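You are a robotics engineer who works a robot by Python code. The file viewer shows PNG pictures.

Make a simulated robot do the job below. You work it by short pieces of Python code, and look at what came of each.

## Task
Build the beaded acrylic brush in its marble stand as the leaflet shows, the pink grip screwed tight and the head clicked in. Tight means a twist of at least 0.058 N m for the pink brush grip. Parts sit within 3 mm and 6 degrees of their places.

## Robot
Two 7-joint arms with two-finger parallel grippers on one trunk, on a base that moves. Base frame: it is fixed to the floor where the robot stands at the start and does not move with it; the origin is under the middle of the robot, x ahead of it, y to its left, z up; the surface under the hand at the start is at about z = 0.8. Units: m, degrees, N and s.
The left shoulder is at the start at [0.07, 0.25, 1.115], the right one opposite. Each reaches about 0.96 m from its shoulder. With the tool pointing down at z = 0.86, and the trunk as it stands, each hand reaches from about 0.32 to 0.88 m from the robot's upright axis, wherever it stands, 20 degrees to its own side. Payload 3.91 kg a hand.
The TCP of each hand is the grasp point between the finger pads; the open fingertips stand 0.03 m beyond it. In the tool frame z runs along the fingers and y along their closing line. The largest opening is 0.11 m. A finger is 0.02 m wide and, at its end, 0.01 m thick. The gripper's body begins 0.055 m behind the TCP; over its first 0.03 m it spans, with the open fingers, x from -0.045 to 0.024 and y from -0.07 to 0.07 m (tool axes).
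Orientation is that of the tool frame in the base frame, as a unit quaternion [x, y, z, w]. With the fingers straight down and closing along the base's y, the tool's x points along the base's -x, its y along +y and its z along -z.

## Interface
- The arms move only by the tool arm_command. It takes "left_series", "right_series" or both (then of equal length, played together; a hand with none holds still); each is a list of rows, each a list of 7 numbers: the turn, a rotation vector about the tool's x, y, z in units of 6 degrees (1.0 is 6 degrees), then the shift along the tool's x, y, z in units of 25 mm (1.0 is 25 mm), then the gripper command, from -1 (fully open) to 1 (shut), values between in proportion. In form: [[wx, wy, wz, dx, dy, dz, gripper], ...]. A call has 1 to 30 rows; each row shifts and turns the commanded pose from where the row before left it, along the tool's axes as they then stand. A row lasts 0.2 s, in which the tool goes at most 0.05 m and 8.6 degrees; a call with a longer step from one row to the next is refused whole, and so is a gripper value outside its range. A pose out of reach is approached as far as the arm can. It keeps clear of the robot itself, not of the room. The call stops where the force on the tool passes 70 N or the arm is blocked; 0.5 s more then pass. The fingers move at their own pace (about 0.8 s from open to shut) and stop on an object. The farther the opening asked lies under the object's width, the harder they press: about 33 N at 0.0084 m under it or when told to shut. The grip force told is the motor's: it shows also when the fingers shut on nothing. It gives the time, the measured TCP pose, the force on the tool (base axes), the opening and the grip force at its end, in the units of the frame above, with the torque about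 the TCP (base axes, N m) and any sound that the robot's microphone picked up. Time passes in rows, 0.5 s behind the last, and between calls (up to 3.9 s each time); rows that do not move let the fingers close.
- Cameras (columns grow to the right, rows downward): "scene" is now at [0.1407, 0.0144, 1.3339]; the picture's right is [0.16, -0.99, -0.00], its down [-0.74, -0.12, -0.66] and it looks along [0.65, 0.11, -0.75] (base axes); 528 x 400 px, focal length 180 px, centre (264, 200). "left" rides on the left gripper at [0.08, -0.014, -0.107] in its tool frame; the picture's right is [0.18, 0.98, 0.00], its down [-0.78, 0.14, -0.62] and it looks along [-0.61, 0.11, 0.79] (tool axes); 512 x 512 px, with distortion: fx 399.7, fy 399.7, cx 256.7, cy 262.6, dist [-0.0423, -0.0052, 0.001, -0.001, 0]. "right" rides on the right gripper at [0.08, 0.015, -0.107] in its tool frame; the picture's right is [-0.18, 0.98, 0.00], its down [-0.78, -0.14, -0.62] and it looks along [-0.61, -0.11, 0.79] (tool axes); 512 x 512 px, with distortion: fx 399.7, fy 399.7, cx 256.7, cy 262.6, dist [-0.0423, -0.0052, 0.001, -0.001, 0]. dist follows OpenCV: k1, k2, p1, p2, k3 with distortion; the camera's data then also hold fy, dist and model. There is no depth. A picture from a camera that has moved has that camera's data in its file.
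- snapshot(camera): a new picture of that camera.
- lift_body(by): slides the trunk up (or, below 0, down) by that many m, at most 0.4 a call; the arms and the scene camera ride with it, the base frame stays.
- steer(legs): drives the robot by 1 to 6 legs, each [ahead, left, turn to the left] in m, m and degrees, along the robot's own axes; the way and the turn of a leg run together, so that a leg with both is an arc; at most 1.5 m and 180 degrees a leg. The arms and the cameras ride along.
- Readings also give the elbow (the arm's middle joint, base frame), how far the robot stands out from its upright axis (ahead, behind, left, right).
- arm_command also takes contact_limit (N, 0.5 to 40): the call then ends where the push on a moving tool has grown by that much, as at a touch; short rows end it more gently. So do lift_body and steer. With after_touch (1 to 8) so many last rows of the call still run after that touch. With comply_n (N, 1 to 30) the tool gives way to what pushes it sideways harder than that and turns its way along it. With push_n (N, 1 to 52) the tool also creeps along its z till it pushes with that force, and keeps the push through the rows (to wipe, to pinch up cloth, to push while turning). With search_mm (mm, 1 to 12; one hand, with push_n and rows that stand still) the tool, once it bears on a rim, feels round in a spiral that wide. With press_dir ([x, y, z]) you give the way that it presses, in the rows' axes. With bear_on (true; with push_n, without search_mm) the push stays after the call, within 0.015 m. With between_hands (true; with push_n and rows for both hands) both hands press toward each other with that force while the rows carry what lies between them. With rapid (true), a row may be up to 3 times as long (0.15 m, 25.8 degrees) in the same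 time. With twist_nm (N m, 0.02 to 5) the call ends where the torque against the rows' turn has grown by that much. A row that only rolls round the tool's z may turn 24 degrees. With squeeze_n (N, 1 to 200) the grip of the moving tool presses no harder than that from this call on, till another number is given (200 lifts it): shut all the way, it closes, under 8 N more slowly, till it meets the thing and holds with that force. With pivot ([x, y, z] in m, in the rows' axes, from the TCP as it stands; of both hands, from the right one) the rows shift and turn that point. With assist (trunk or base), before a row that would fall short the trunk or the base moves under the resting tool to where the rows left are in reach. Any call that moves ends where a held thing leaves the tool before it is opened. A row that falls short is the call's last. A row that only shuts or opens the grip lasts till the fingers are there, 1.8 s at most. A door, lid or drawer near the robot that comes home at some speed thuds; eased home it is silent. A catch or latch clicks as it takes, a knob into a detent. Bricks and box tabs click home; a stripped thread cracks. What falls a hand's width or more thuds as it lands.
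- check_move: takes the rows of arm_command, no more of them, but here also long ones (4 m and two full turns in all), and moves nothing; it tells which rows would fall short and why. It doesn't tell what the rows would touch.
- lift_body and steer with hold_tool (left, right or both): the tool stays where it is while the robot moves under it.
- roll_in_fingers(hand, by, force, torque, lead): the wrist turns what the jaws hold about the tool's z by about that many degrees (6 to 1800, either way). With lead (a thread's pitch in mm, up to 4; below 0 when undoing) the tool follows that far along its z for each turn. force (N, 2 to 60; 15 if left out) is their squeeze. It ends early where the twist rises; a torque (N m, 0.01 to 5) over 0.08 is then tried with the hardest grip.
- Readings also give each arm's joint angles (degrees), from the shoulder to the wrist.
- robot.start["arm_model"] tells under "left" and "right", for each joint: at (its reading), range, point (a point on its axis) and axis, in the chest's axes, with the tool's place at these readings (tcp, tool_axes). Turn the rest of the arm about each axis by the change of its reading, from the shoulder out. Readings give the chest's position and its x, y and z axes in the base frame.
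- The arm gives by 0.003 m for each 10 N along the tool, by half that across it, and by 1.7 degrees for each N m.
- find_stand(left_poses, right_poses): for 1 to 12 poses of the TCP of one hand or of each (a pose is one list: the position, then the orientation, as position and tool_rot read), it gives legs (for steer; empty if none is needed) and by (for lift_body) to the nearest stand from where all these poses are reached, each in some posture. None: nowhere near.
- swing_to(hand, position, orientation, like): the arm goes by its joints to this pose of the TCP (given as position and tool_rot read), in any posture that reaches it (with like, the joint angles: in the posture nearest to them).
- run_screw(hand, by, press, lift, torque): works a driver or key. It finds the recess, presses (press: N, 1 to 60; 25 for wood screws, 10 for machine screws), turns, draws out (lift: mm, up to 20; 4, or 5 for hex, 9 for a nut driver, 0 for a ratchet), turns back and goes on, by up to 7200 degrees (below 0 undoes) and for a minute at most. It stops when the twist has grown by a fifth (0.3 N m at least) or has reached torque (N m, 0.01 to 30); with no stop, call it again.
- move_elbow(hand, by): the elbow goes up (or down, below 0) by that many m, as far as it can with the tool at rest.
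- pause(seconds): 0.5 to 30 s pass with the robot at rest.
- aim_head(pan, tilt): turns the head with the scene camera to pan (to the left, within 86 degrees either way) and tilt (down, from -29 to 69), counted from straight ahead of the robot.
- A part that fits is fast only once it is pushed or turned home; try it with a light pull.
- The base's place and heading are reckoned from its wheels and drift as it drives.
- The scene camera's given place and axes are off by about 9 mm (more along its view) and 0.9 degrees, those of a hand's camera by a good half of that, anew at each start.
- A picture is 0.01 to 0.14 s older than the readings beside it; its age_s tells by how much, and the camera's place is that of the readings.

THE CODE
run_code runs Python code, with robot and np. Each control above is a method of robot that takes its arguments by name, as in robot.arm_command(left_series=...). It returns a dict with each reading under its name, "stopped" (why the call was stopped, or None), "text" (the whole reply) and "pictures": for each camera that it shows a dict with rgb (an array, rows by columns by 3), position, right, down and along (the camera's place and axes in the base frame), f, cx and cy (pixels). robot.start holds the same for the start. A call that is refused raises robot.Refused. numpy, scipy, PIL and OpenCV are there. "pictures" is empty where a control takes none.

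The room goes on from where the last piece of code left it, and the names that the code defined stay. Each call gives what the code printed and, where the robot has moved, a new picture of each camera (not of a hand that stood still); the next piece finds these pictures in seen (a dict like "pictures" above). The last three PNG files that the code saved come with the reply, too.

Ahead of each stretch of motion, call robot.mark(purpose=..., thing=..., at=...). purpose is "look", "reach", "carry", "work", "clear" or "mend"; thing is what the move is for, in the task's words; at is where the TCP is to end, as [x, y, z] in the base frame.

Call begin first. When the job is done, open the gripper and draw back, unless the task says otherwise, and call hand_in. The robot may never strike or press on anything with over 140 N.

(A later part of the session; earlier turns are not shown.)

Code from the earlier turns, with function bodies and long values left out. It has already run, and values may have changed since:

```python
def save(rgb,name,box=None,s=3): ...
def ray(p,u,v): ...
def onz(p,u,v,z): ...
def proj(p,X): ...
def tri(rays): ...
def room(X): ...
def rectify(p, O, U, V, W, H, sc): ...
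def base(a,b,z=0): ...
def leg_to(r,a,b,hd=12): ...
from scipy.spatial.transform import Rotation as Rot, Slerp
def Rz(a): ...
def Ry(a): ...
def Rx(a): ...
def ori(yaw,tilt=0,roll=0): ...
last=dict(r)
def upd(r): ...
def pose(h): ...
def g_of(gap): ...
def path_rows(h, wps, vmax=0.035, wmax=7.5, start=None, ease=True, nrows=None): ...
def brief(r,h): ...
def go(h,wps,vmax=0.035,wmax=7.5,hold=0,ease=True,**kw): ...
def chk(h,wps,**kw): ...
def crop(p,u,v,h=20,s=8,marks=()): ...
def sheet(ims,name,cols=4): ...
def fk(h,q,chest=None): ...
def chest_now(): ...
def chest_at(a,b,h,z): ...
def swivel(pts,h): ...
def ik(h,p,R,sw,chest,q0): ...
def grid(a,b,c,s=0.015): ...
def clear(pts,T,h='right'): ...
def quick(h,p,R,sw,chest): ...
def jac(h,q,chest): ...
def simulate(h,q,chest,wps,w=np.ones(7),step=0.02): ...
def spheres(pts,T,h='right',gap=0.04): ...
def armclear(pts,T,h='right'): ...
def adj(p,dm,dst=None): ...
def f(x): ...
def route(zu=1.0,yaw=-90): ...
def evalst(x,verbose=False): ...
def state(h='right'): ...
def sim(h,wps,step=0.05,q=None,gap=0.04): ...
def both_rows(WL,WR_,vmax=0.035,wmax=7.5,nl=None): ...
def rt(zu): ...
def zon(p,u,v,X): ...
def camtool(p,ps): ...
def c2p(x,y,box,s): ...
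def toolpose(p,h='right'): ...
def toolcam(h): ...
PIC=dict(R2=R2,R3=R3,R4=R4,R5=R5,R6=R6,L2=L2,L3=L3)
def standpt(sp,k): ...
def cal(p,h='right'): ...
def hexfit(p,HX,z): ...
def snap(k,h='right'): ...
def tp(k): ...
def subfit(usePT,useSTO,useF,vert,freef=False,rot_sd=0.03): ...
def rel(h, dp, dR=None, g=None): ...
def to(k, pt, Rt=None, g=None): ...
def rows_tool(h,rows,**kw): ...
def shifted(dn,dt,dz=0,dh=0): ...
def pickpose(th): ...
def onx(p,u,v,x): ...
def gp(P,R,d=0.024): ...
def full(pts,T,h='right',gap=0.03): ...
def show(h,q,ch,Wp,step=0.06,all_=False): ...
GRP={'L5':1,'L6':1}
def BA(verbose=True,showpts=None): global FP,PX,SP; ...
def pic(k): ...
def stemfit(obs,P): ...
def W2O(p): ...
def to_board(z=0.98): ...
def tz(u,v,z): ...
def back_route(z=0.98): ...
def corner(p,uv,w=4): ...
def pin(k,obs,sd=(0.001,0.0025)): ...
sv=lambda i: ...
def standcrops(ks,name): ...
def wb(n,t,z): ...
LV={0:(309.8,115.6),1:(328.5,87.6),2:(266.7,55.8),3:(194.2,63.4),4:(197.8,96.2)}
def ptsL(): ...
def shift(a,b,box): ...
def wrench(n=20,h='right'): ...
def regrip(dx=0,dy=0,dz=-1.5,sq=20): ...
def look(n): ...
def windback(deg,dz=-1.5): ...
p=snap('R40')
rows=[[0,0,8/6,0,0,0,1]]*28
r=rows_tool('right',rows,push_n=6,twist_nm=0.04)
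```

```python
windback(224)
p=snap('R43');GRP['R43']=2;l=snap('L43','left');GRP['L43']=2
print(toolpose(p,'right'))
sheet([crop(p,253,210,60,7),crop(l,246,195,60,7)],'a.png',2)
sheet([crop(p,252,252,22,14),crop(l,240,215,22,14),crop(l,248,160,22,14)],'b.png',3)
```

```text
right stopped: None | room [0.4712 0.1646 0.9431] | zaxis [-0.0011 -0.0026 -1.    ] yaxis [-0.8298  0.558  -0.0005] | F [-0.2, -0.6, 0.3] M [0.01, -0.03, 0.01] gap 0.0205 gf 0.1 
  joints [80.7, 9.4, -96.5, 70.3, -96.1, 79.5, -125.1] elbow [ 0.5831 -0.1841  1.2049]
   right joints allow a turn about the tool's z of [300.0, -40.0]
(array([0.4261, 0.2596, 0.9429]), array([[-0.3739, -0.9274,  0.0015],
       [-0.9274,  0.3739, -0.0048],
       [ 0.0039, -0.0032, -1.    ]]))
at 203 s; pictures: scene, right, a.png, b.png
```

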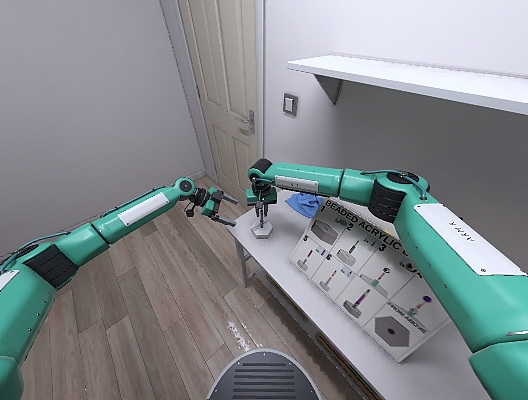

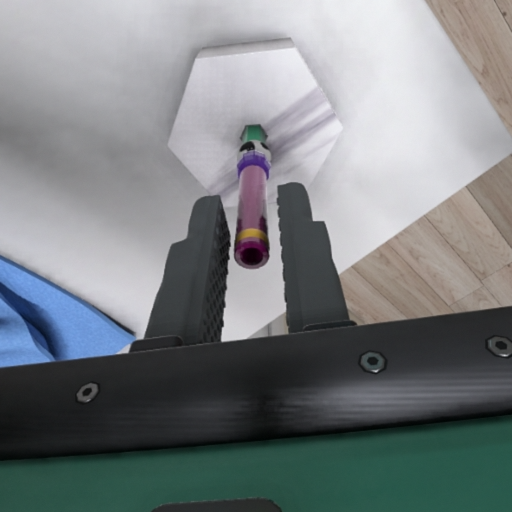

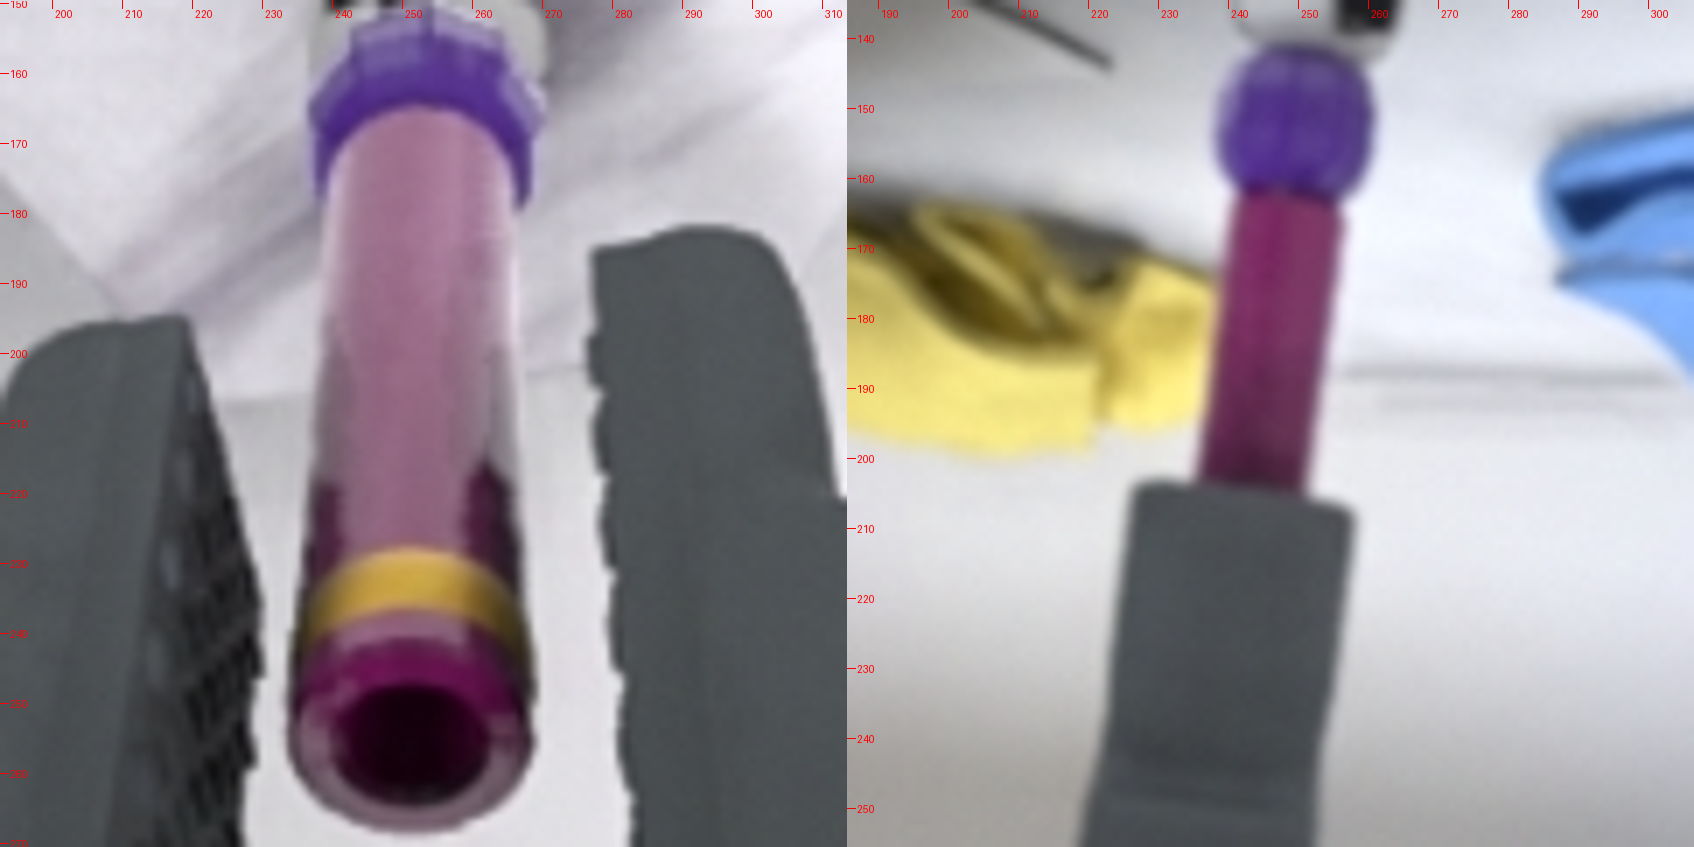

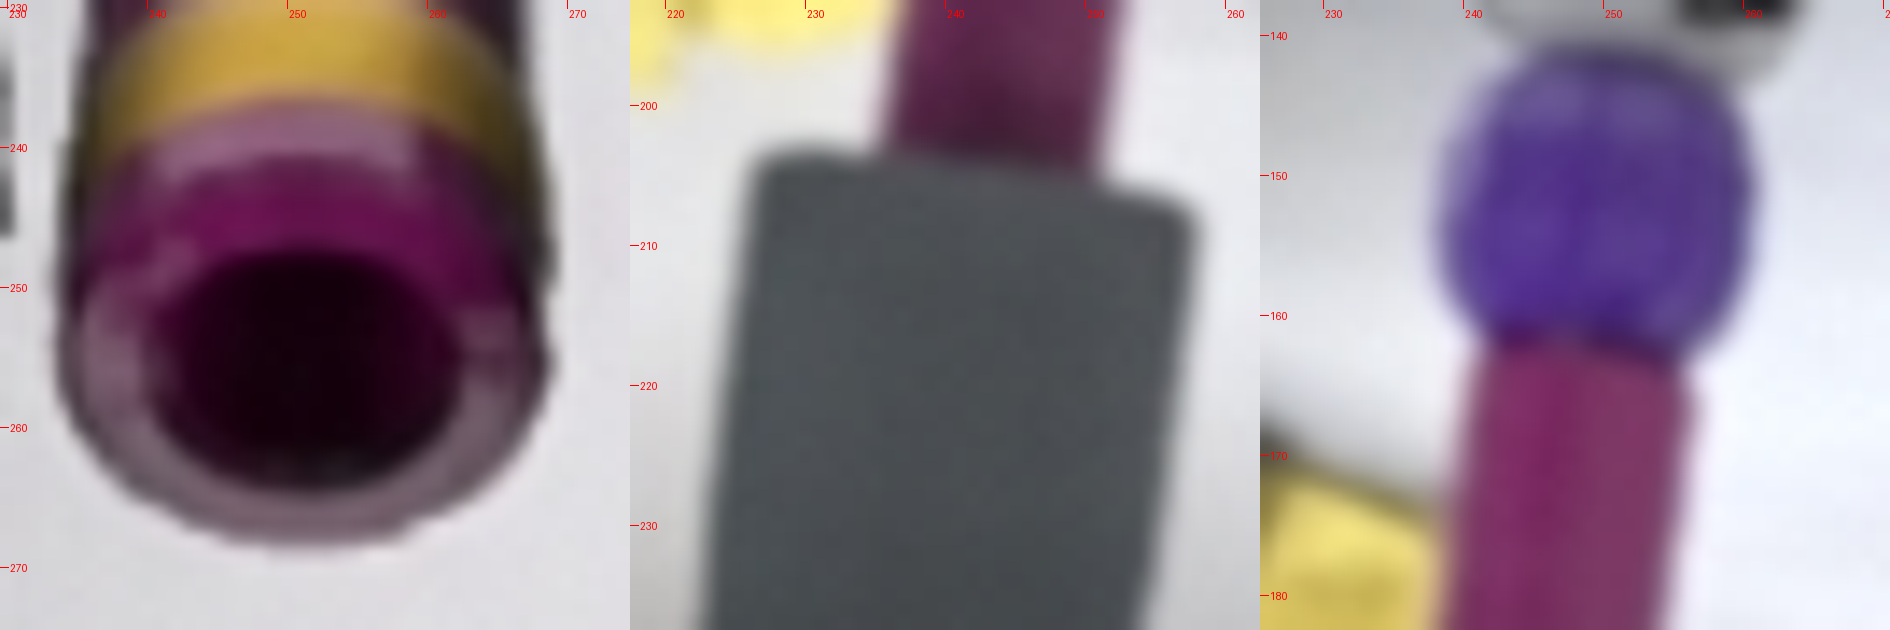

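```python
print(tz(251.0,255.5,0.0017))
regrip(-0.4,0,-3.0,23)
rows=[[0,0,7.5/6,0,0,0,1]]*30
r=rows_tool('right',rows,push_n=6,twist_nm=0.04)
print([x for x in r['text'].split('\n') if not x.startswith(('left','right_','robot','chest','head','trunk','stands'))])
state('right');look(44)
```

```text
[-0.2768 -0.1034  1.7   ]
right stopped: None | room [0.4723 0.1667 0.9457] | zaxis [-0.0056 -0.0023 -1.    ] yaxis [-0.8304  0.5571  0.0034] | F [0.6, -0.7, 0.0] M [0.01, -0.03, 0.0] gap 0.0117 gf 21.0 
  joints [80.8, 9.6, -96.2, 70.4, -95.8, 79.6, -125.4] elbow [ 0.5798 -0.1848  1.2109]
   right joints allow a turn about the tool's z of [300.0, -40.0]
right stopped: None | room [0.4719 0.1663 0.9453] | zaxis [-0.002 -0.004 -1.   ] yaxis [ 0.1939 -0.981   0.0035] | F [0.4, -1.0, 6.8] M [-0.05, -0.13, 0.01] gap 0.0116 gf 21.3 
  joints [75.2, 9.6, -86.9, 70.2, -103.9, 85.5, 98.4] elbow [ 0.5754 -0.1912  1.1731]
   right joints allow a turn about the tool's z of [100.0, -270.0]
['clock: 210.0', "right joints allow a turn about the tool's z of: [100.0, -270.0]"]
right swivel -8.7 elbow [ 0.5753 -0.1897  1.1723] {'leaf': 0.052, 'shelf': 0.164, 'wall': 0.269, 'brk': 0.266, 'lamp': 0.453, 'table': 0.116}
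[0.4263 0.2601 0.9474] stand shift [ 0.78 -0.03  0.98]
at 210 s; pictures: scene, right, a.png
```

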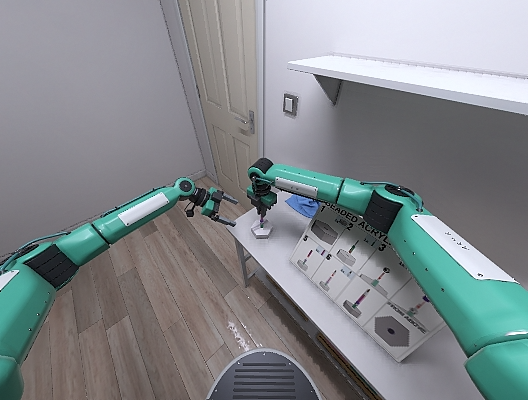

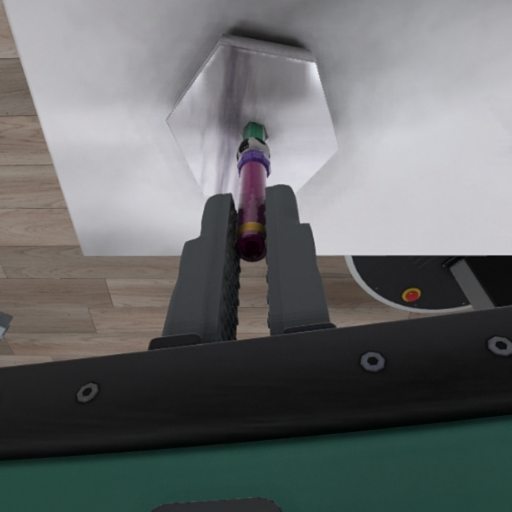

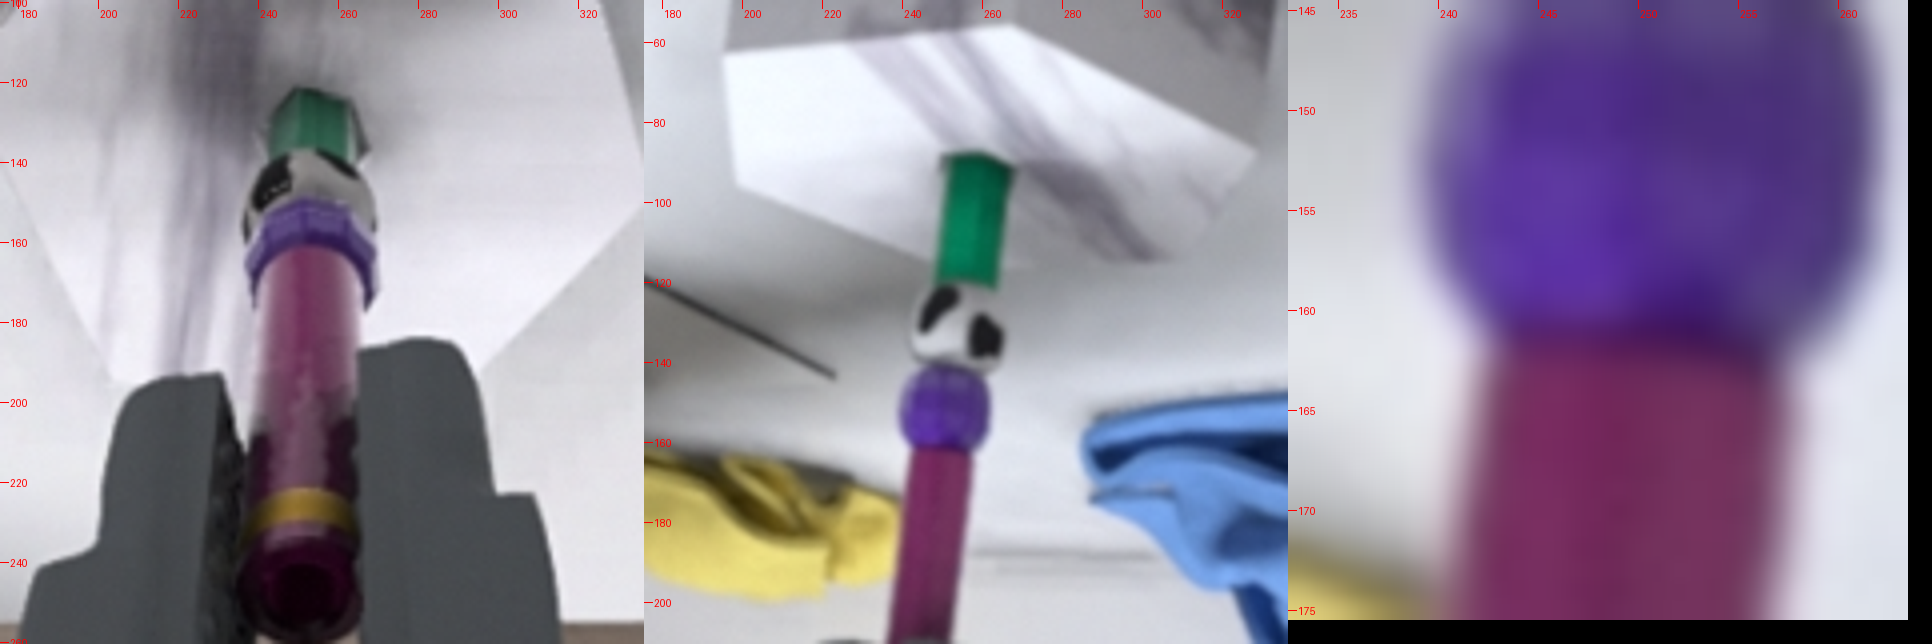

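```python
windback(225)
regrip(0,0,-2.8,23)
rows=[[0,0,7.5/6,0,0,0,1]]*30
r=rows_tool('right',rows,push_n=6,twist_nm=0.04)
print([x for x in r['text'].split('\n') if not x.startswith(('left','right_','robot','chest','head','trunk','stands'))])
state('right');look(45)
```

```text
right stopped: None | room [0.4716 0.1654 0.9431] | zaxis [-0.0015  0.0037 -1.    ] yaxis [-0.8329  0.5534  0.0033] | F [-0.1, -0.8, 0.6] M [0.01, 0.01, -0.03] gap 0.0201 gf 0.0 
  joints [80.7, 9.6, -96.6, 70.7, -96.2, 79.0, -125.2] elbow [ 0.5793 -0.1841  1.2066]
   right joints allow a turn about the tool's z of [300.0, -40.0]
right stopped: None | room [0.4718 0.1667 0.9457] | zaxis [-0.0019 -0.0008 -1.    ] yaxis [-0.8304  0.5571  0.0011] | F [-0.2, -1.1, -0.2] M [-0.01, 0.03, 0.03] gap 0.0115 gf 16.3 
  joints [80.9, 9.6, -96.4, 70.5, -96.0, 79.4, -125.2] elbow [ 0.5814 -0.1846  1.208 ]
   right joints allow a turn about the tool's z of [300.0, -40.0]
right stopped: None | room [0.4724 0.1662 0.945 ] | zaxis [-0.002 -0.002 -1.   ] yaxis [ 0.1881 -0.9821  0.0016] | F [0.8, -0.6, 6.5] M [-0.12, -0.09, 0.04] gap 0.0111 gf 21.5 
  joints [75.1, 9.6, -87.0, 70.3, -104.2, 85.4, 98.9] elbow [ 0.5767 -0.1903  1.1715]
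   right joints allow a turn about the tool's z of [100.0, -270.0]
['clock: 220.9', "right joints allow a turn about the tool's z of: [100.0, -270.0]"]
right swivel -8.6 elbow [ 0.5749 -0.1906  1.1728] {'leaf': 0.052, 'shelf': 0.164, 'wall': 0.269, 'brk': 0.267, 'lamp': 0.452, 'table': 0.116}
[0.427  0.26   0.9451] stand shift [0.71 0.07 0.97]
at 221 s; pictures: scene, a.png
```

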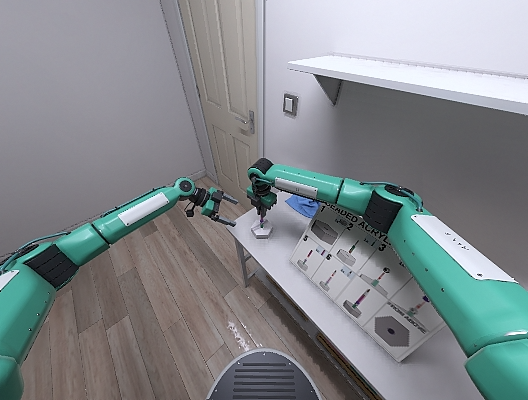

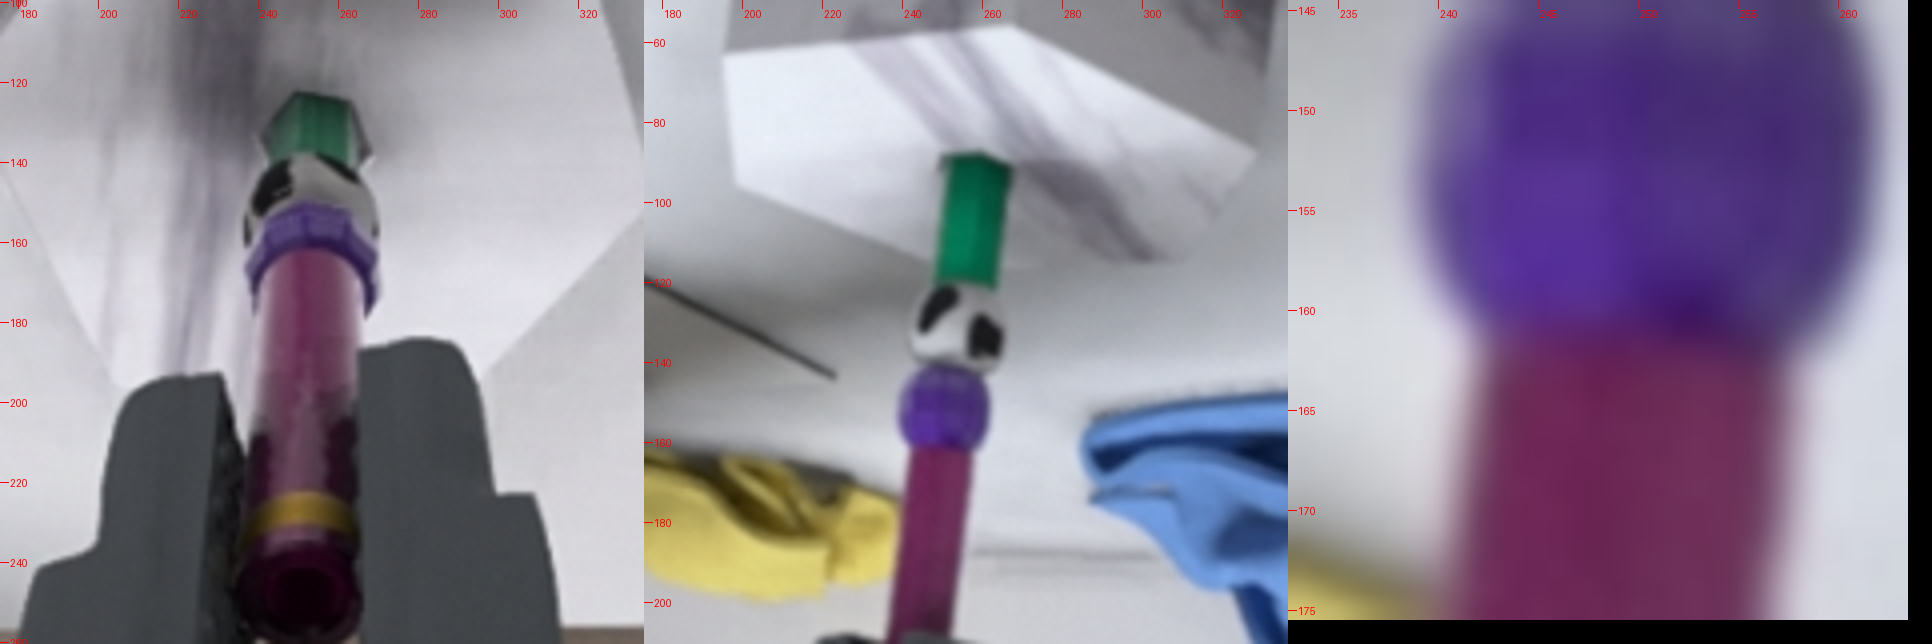

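```python
from scipy.ndimage import map_coordinates
def prof(k,u0=248.6,v0=162,half=3,vs=np.arange(150,175,0.1)):
    im=PIC[k]['rgb'].astype(float);o=[]
    for v in vs:
        d=np.linspace(-half,half,7);uu=u0-0.137*(v-v0)+d;vv=v+0.137*d
        o.append([map_coordinates(im[:,:,c],[vv,uu],order=1).mean() for c in range(3)])
    return vs,np.array(o)
for k in ['L36','L37','L38','L39','L41','L42','L43','L44','L45']:
    sh=shift(PIC['L36'],PIC[k],(238,118,268,146))
    vs,o=prof(k,248.3+sh[0]);R_=o[:,0];hi=R_[vs>169].mean()
    x=(o[:,0]-o[:,2])/o.sum(1);a=x[vs<157].mean();b=x[vs>169].mean()
    i=np.where(x<(a+b)/2)[0].max()
    print(k,sh,round(vs[i]-sh[1],2))
sheet([crop(PIC[k],249,160,14,13) for k in ['L36','L37','L39','L41','L42','L44','L45']],'a.png',4)
sheet([crop(PIC[k],253,158,22,12) for k in ['R41','R42','R44','R45']],'b.png',2)
```

```text
L36 [0. 0. 1.] 163.4
L37 [0.4  0.32 0.97] 162.88
L38 [0.25 0.39 0.98] 162.91
L39 [1.03 0.01 0.97] 162.39
L41 [1.28 0.07 0.97] 162.13
L42 [1.58 0.03 0.97] 161.87
L43 [0.43 0.32 0.98] 161.58
L44 [1.65 0.02 0.98] 161.58
L45 [1.53 0.02 0.98] 161.28
at 221 s; pictures: a.png, b.png
```

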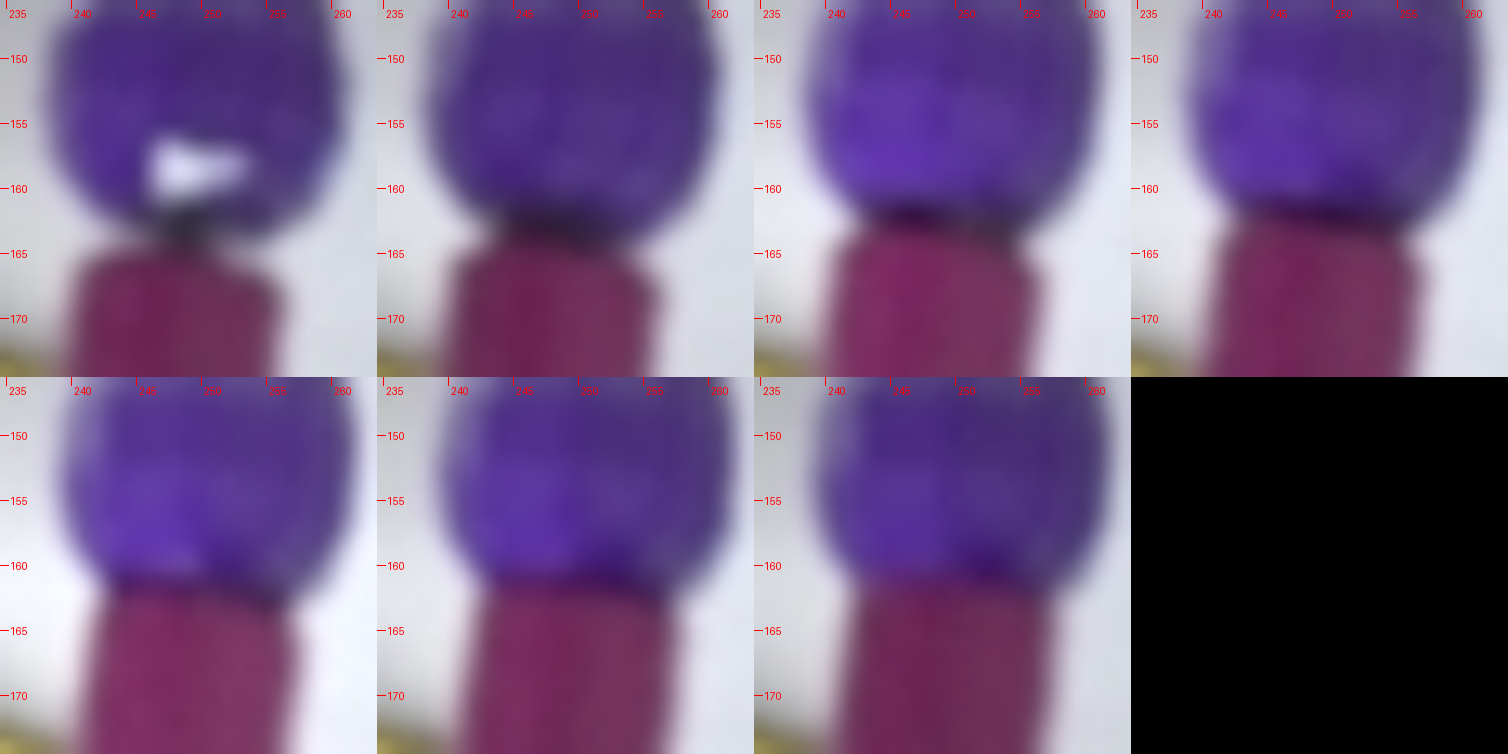

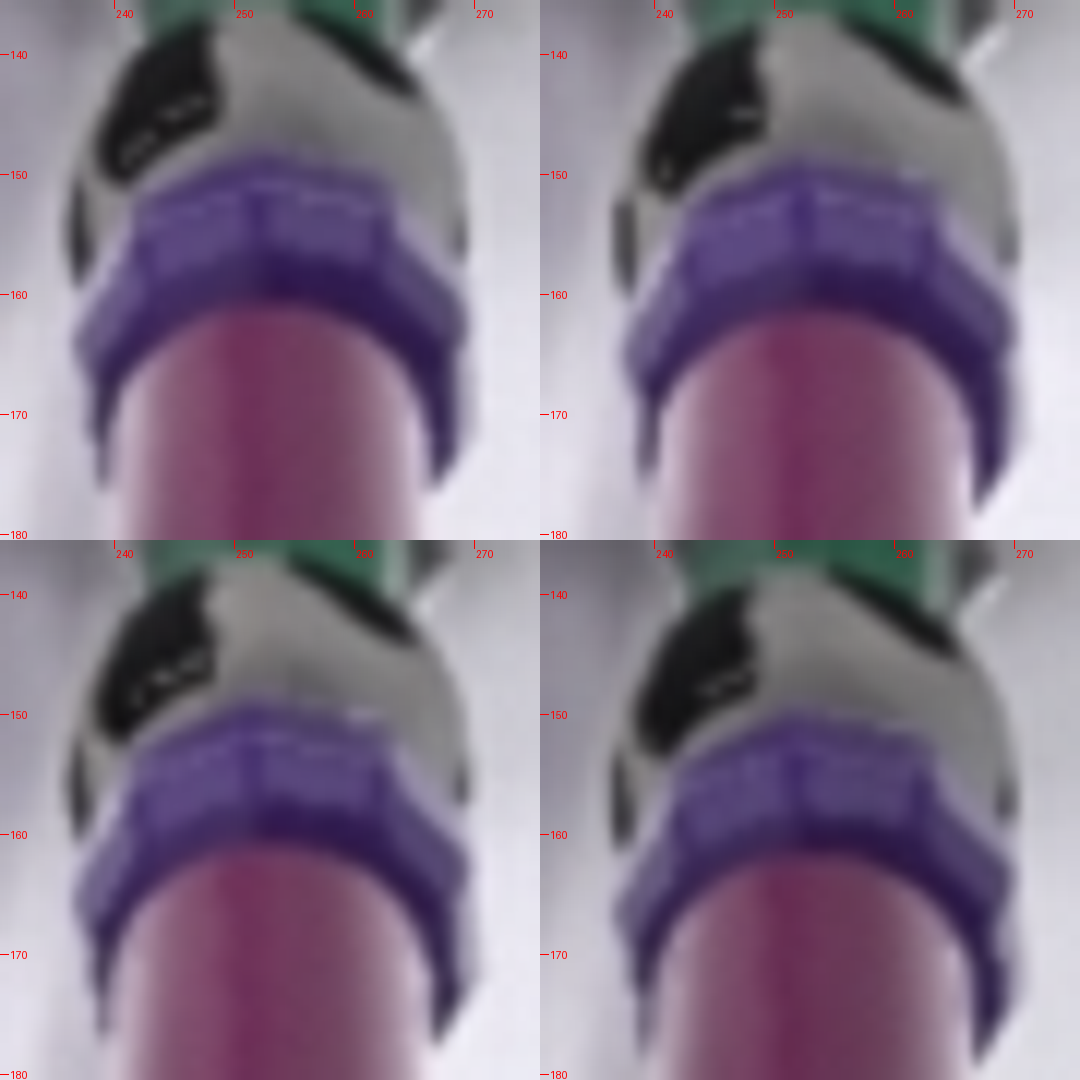

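```python
windback(225)
regrip(0,0,-2.8,23)
rows=[[0,0,7.5/6,0,0,0,1]]*30
r=rows_tool('right',rows,push_n=6,twist_nm=0.04)
print([x for x in r['text'].split('\n') if not x.startswith(('left','right_','robot','chest','head','trunk','stands'))])
state('right');look(46)
```

```text
right stopped: None | room [0.4708 0.1656 0.9404] | zaxis [ 0.0008 -0.0019 -1.    ] yaxis [-0.8314  0.5557 -0.0017] | F [-0.2, 0.2, -0.4] M [0.02, 0.01, -0.02] gap 0.0203 gf 0.1 
  joints [80.7, 9.4, -96.8, 70.4, -96.2, 79.1, -125.3] elbow [ 0.5808 -0.1851  1.2041]
   right joints allow a turn about the tool's z of [300.0, -40.0]
right stopped: None | room [0.4714 0.1663 0.9452] | zaxis [-0.0037 -0.0015 -1.    ] yaxis [-0.8289  0.5594  0.0022] | F [-0.6, -0.4, -0.1] M [0.01, 0.07, 0.01] gap 0.0114 gf 21.5 
  joints [80.9, 9.5, -96.5, 70.4, -95.9, 79.4, -125.0] elbow [ 0.5821 -0.1848  1.2087]
   right joints allow a turn about the tool's z of [300.0, -40.0]
right stopped: stopped in row 7 (right hand): the torque grew by the amount asked; the commanded pose is now the measured one | room [0.4706 0.1662 0.9449] | zaxis [-0.004 -0.006 -1.   ] yaxis [-0.2162  0.9763 -0.005 ] | F [0.4, -0.9, 0.0] M [0.0, 0.0, 0.0] gap 0.0113 gf 20.9 
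  joints [80.1, 9.4, -95.3, 70.1, -96.9, 80.4, -81.8] elbow [ 0.5782 -0.1843  1.2021]
   right joints allow a turn about the tool's z of [260.0, -90.0]
   stopped in row 7 (right hand) the torque grew by the amount asked; the commanded pose is now the measured one
['clock: 227.5', "right joints allow a turn about the tool's z of: [260.0, -90.0]", 'stopped in row 7 (right hand): the torque grew by the amount asked; the commanded pose is now the measured one']
right swivel 0.3 elbow [ 0.5794 -0.1833  1.2022] {'leaf': 0.079, 'shelf': 0.135, 'wall': 0.265, 'brk': 0.267, 'lamp': 0.453, 'table': 0.114}
[0.427  0.2613 0.9444] stand shift [0.25 0.69 0.97]
at 227 s; pictures: scene, right, a.png
```

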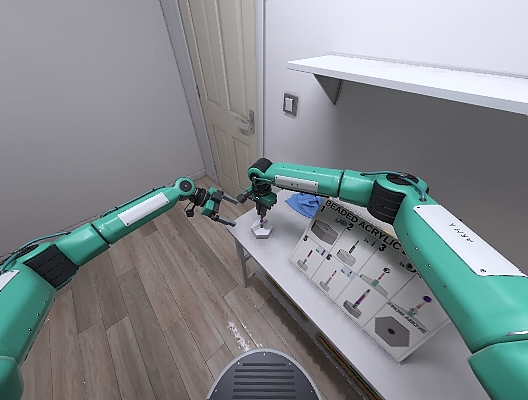

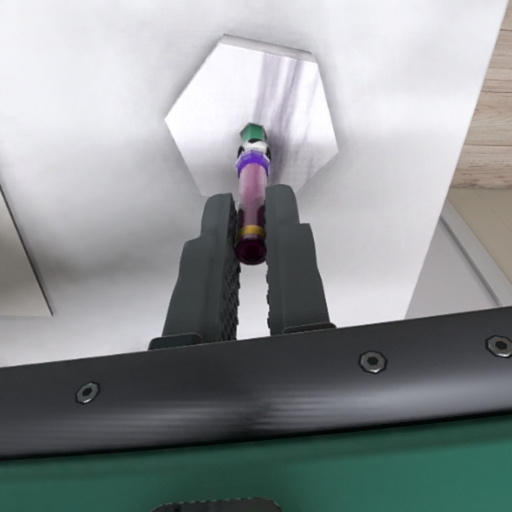

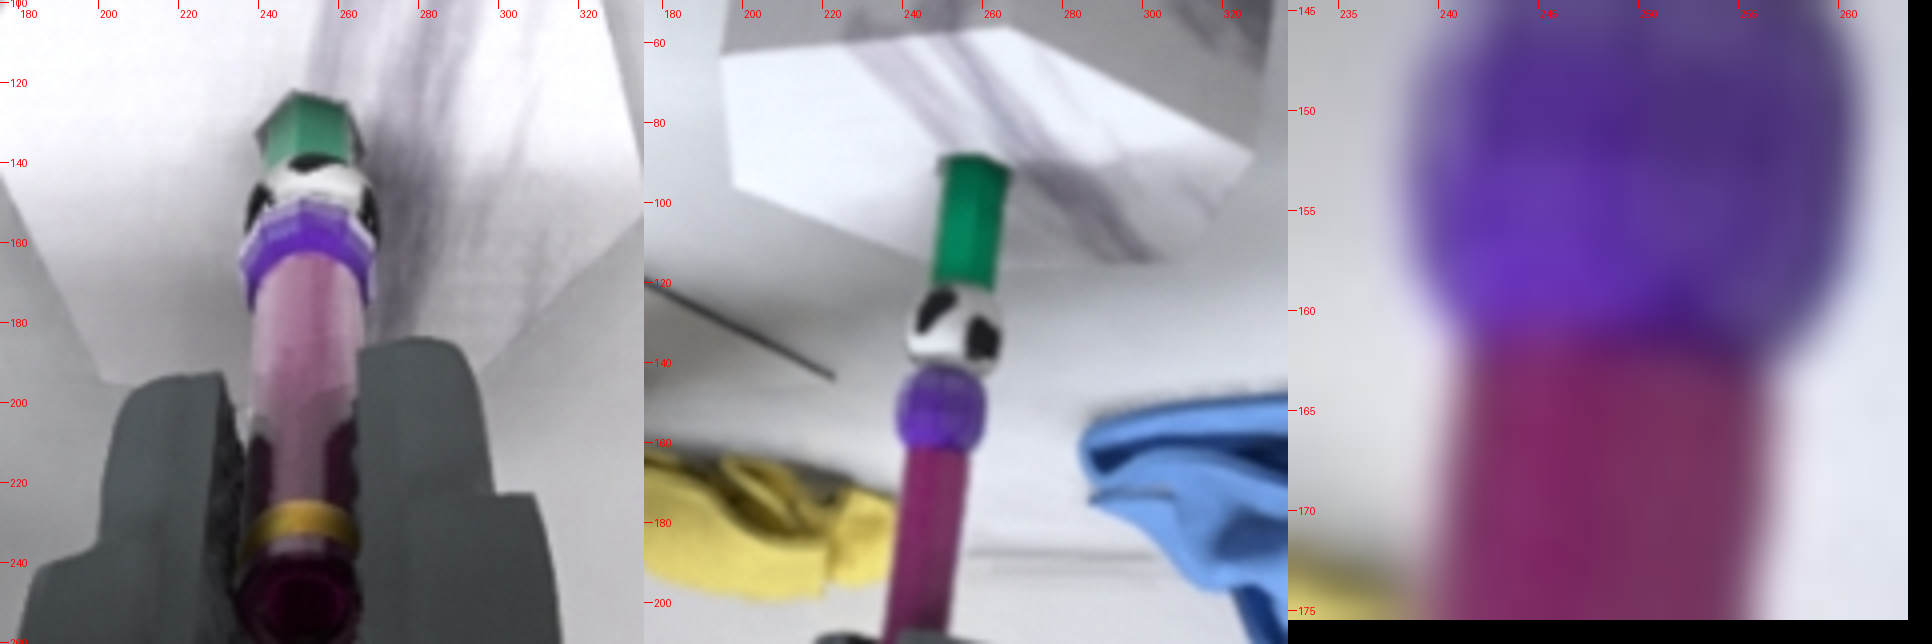

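```python
j0=last['right_joint angles'][6];R0_=pose('right')[1]
rows=[[0,0,1.5/6,0,0,0,1]]*30
r=rows_tool('right',rows,push_n=6,twist_nm=0.075)
print([x for x in r['text'].split('\n') if not x.startswith(('left','right_','robot','chest','head','trunk','stands'))])
print('turned',np.degrees(Rot.from_matrix(R0_.T@pose('right')[1]).as_rotvec()))
look(47)
```

```text
right stopped: stopped in row 28 (right hand): the torque grew by the amount asked; the commanded pose is now the measured one | room [0.4733 0.1676 0.9429] | zaxis [-0.0034 -0.0094 -0.9999] yaxis [ 0.4567  0.8896 -0.0099] | F [-0.1, 0.5, -0.3] M [0.0, -0.01, 0.04] gap 0.0106 gf 19.4 
  joints [79.3, 9.4, -94.0, 69.8, -97.9, 81.2, -42.5] elbow [ 0.5781 -0.1839  1.1961]
   right joints allow a turn about the tool's z of [220.0, -120.0]
   stopped in row 28 (right hand) the torque grew by the amount asked; the commanded pose is now the measured one
['clock: 237.6', "right joints allow a turn about the tool's z of: [220.0, -120.0]", 'stopped in row 28 (right hand): the torque grew by the amount asked; the commanded pose is now the measured one']
turned [ 0.1928 -0.0615 39.6603]
[0.428  0.2615 0.944 ] stand shift [-0.1   0.63  0.97]
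at 238 s; pictures: scene, right, a.png
```

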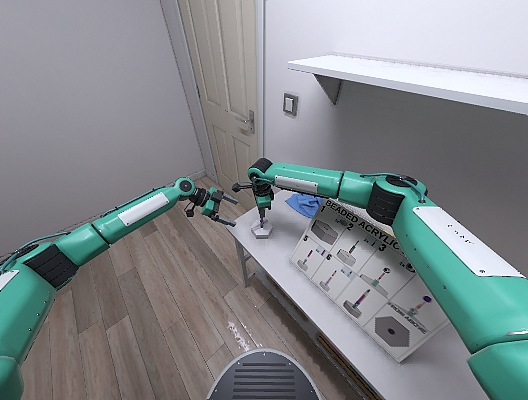

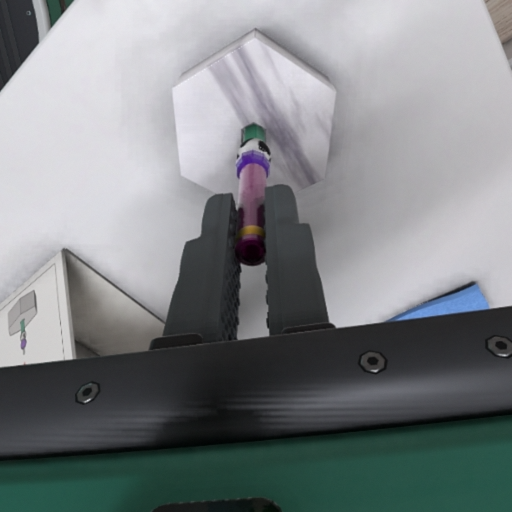

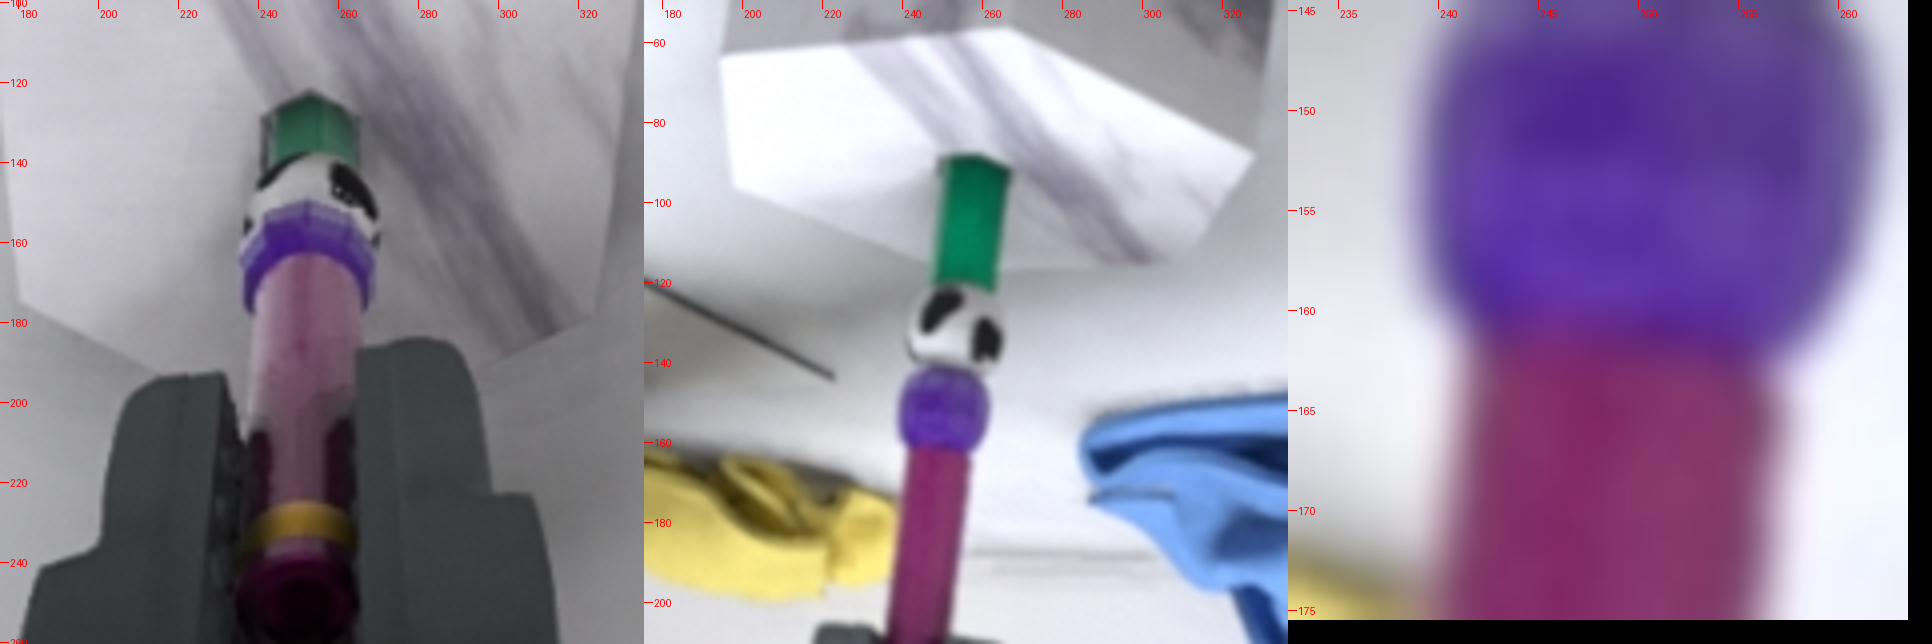

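```python
def wrench(n=8,h='right'):
    F=[];Mo=[];G=[]
    for i in range(n):
        r=upd(robot.pause(seconds=0.5));F.append(r[h+'_wrist_force']);Mo.append(r[h+'_moment']);G.append(r[h+'_finger_gap'])
    F=np.array(F);Mo=np.array(Mo)
    print('clock',r['clock'],'F',F.mean(0).round(2),'M',Mo.mean(0).round(4),'+-',(Mo.std(0,ddof=1)/n**.5).round(4),'Mz',Mo[:,2],'gap',G)
    return F,Mo
F,Mo=wrench(8)
```

```text
clock 241.6 F [-0.43 -0.72 -0.03] M [0.0263 0.0312 0.0412] +- [0.0062 0.0061 0.0103] Mz [0.08 0.07 0.01 0.06 0.02 0.01 0.06 0.02] gap [0.0106, 0.0106, 0.0106, 0.0106, 0.0106, 0.0106, 0.0106, 0.0106]
at 242 s; pictures: scene
```

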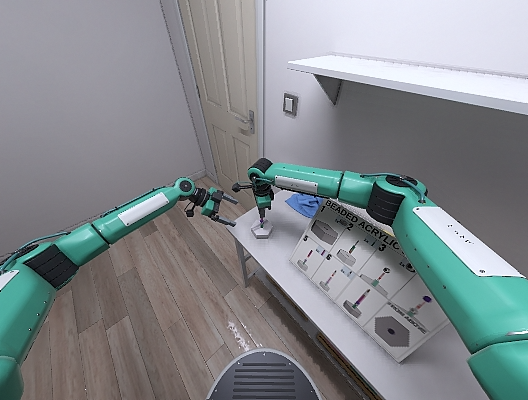

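```python
R0_=pose('right')[1]
r=rows_tool('right',[[0,0,0.5/6,0,0,0,1]]*8,twist_nm=0.06)
print('turned',np.degrees(Rot.from_matrix(R0_.T@pose('right')[1]).as_rotvec()))
F,Mo=wrench(10)
look(48)
```

```text
right stopped: None | room [0.4735 0.1676 0.9429] | zaxis [-0.0044 -0.0112 -0.9999] yaxis [ 0.515   0.8571 -0.0118] | F [0.0, -1.1, 0.0] M [0.06, 0.02, 0.02] gap 0.0106 gf 19.8 
  joints [79.1, 9.3, -93.8, 69.6, -97.9, 81.4, -39.0] elbow [ 0.5801 -0.1857  1.1988]
   right joints allow a turn about the tool's z of [210.0, -130.0]
turned [ 0.2296 -0.0145  3.9394]
clock 249.2 F [-0.26 -0.57  0.06] M [0.028 0.008 0.048] +- [0.0074 0.0053 0.0042] Mz [0.05 0.06 0.06 0.03 0.03 0.05 0.05 0.06 0.06 0.03] gap [0.0106, 0.0106, 0.0106, 0.0106, 0.0106, 0.0106, 0.0106, 0.0106, 0.0106, 0.0106]
[0.4278 0.2608 0.9435] stand shift [0.28 0.24 0.98]
at 249 s; pictures: scene, right, a.png
```

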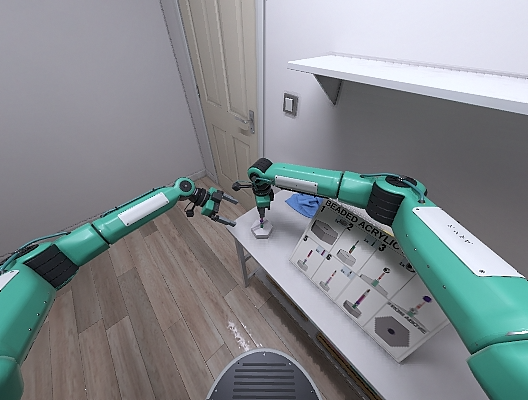

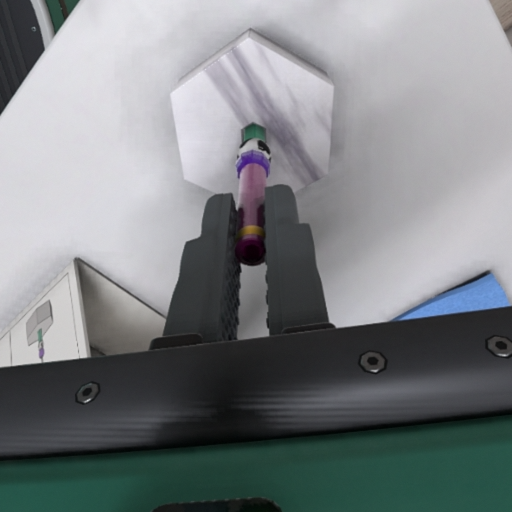

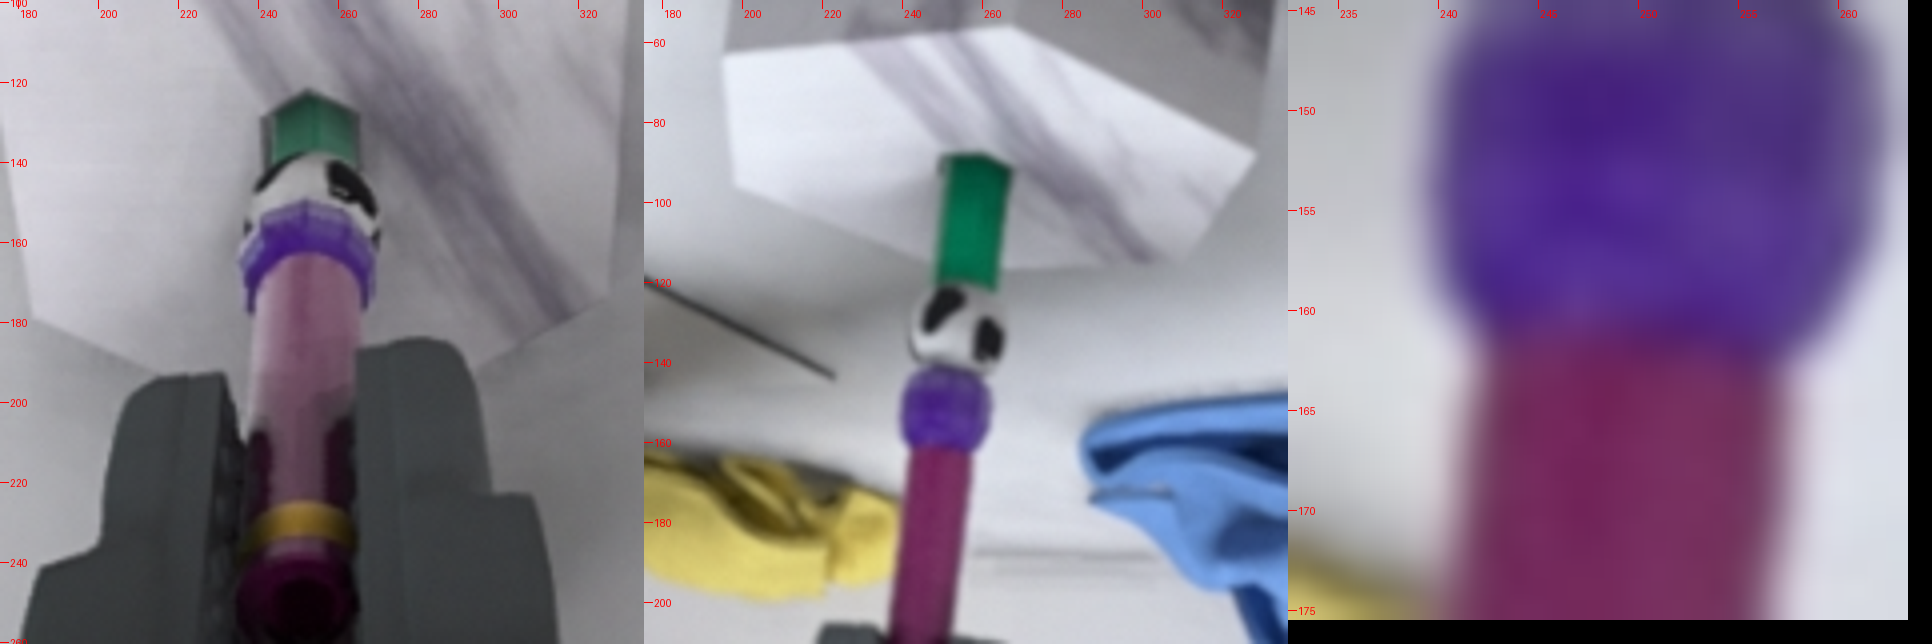

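```python
ks=['L35','L45','L46','L47','L48']
sheet([crop(PIC[k],254,120,40,4) for k in ks],'a.png',5)
ims=[]
for k in ['L35','L46','L48']:
    for i in (1,2,3,4): ims.append(crop(PIC[k],*LV[i],8,14,[LV[i]]))
sheet(ims,'b.png',4)
sheet([crop(PIC[k],252,240,28,10) for k in ['R46','R47','R48']],'c.png',3)
```

```text
at 249 s; pictures: a.png, b.png, c.png
```

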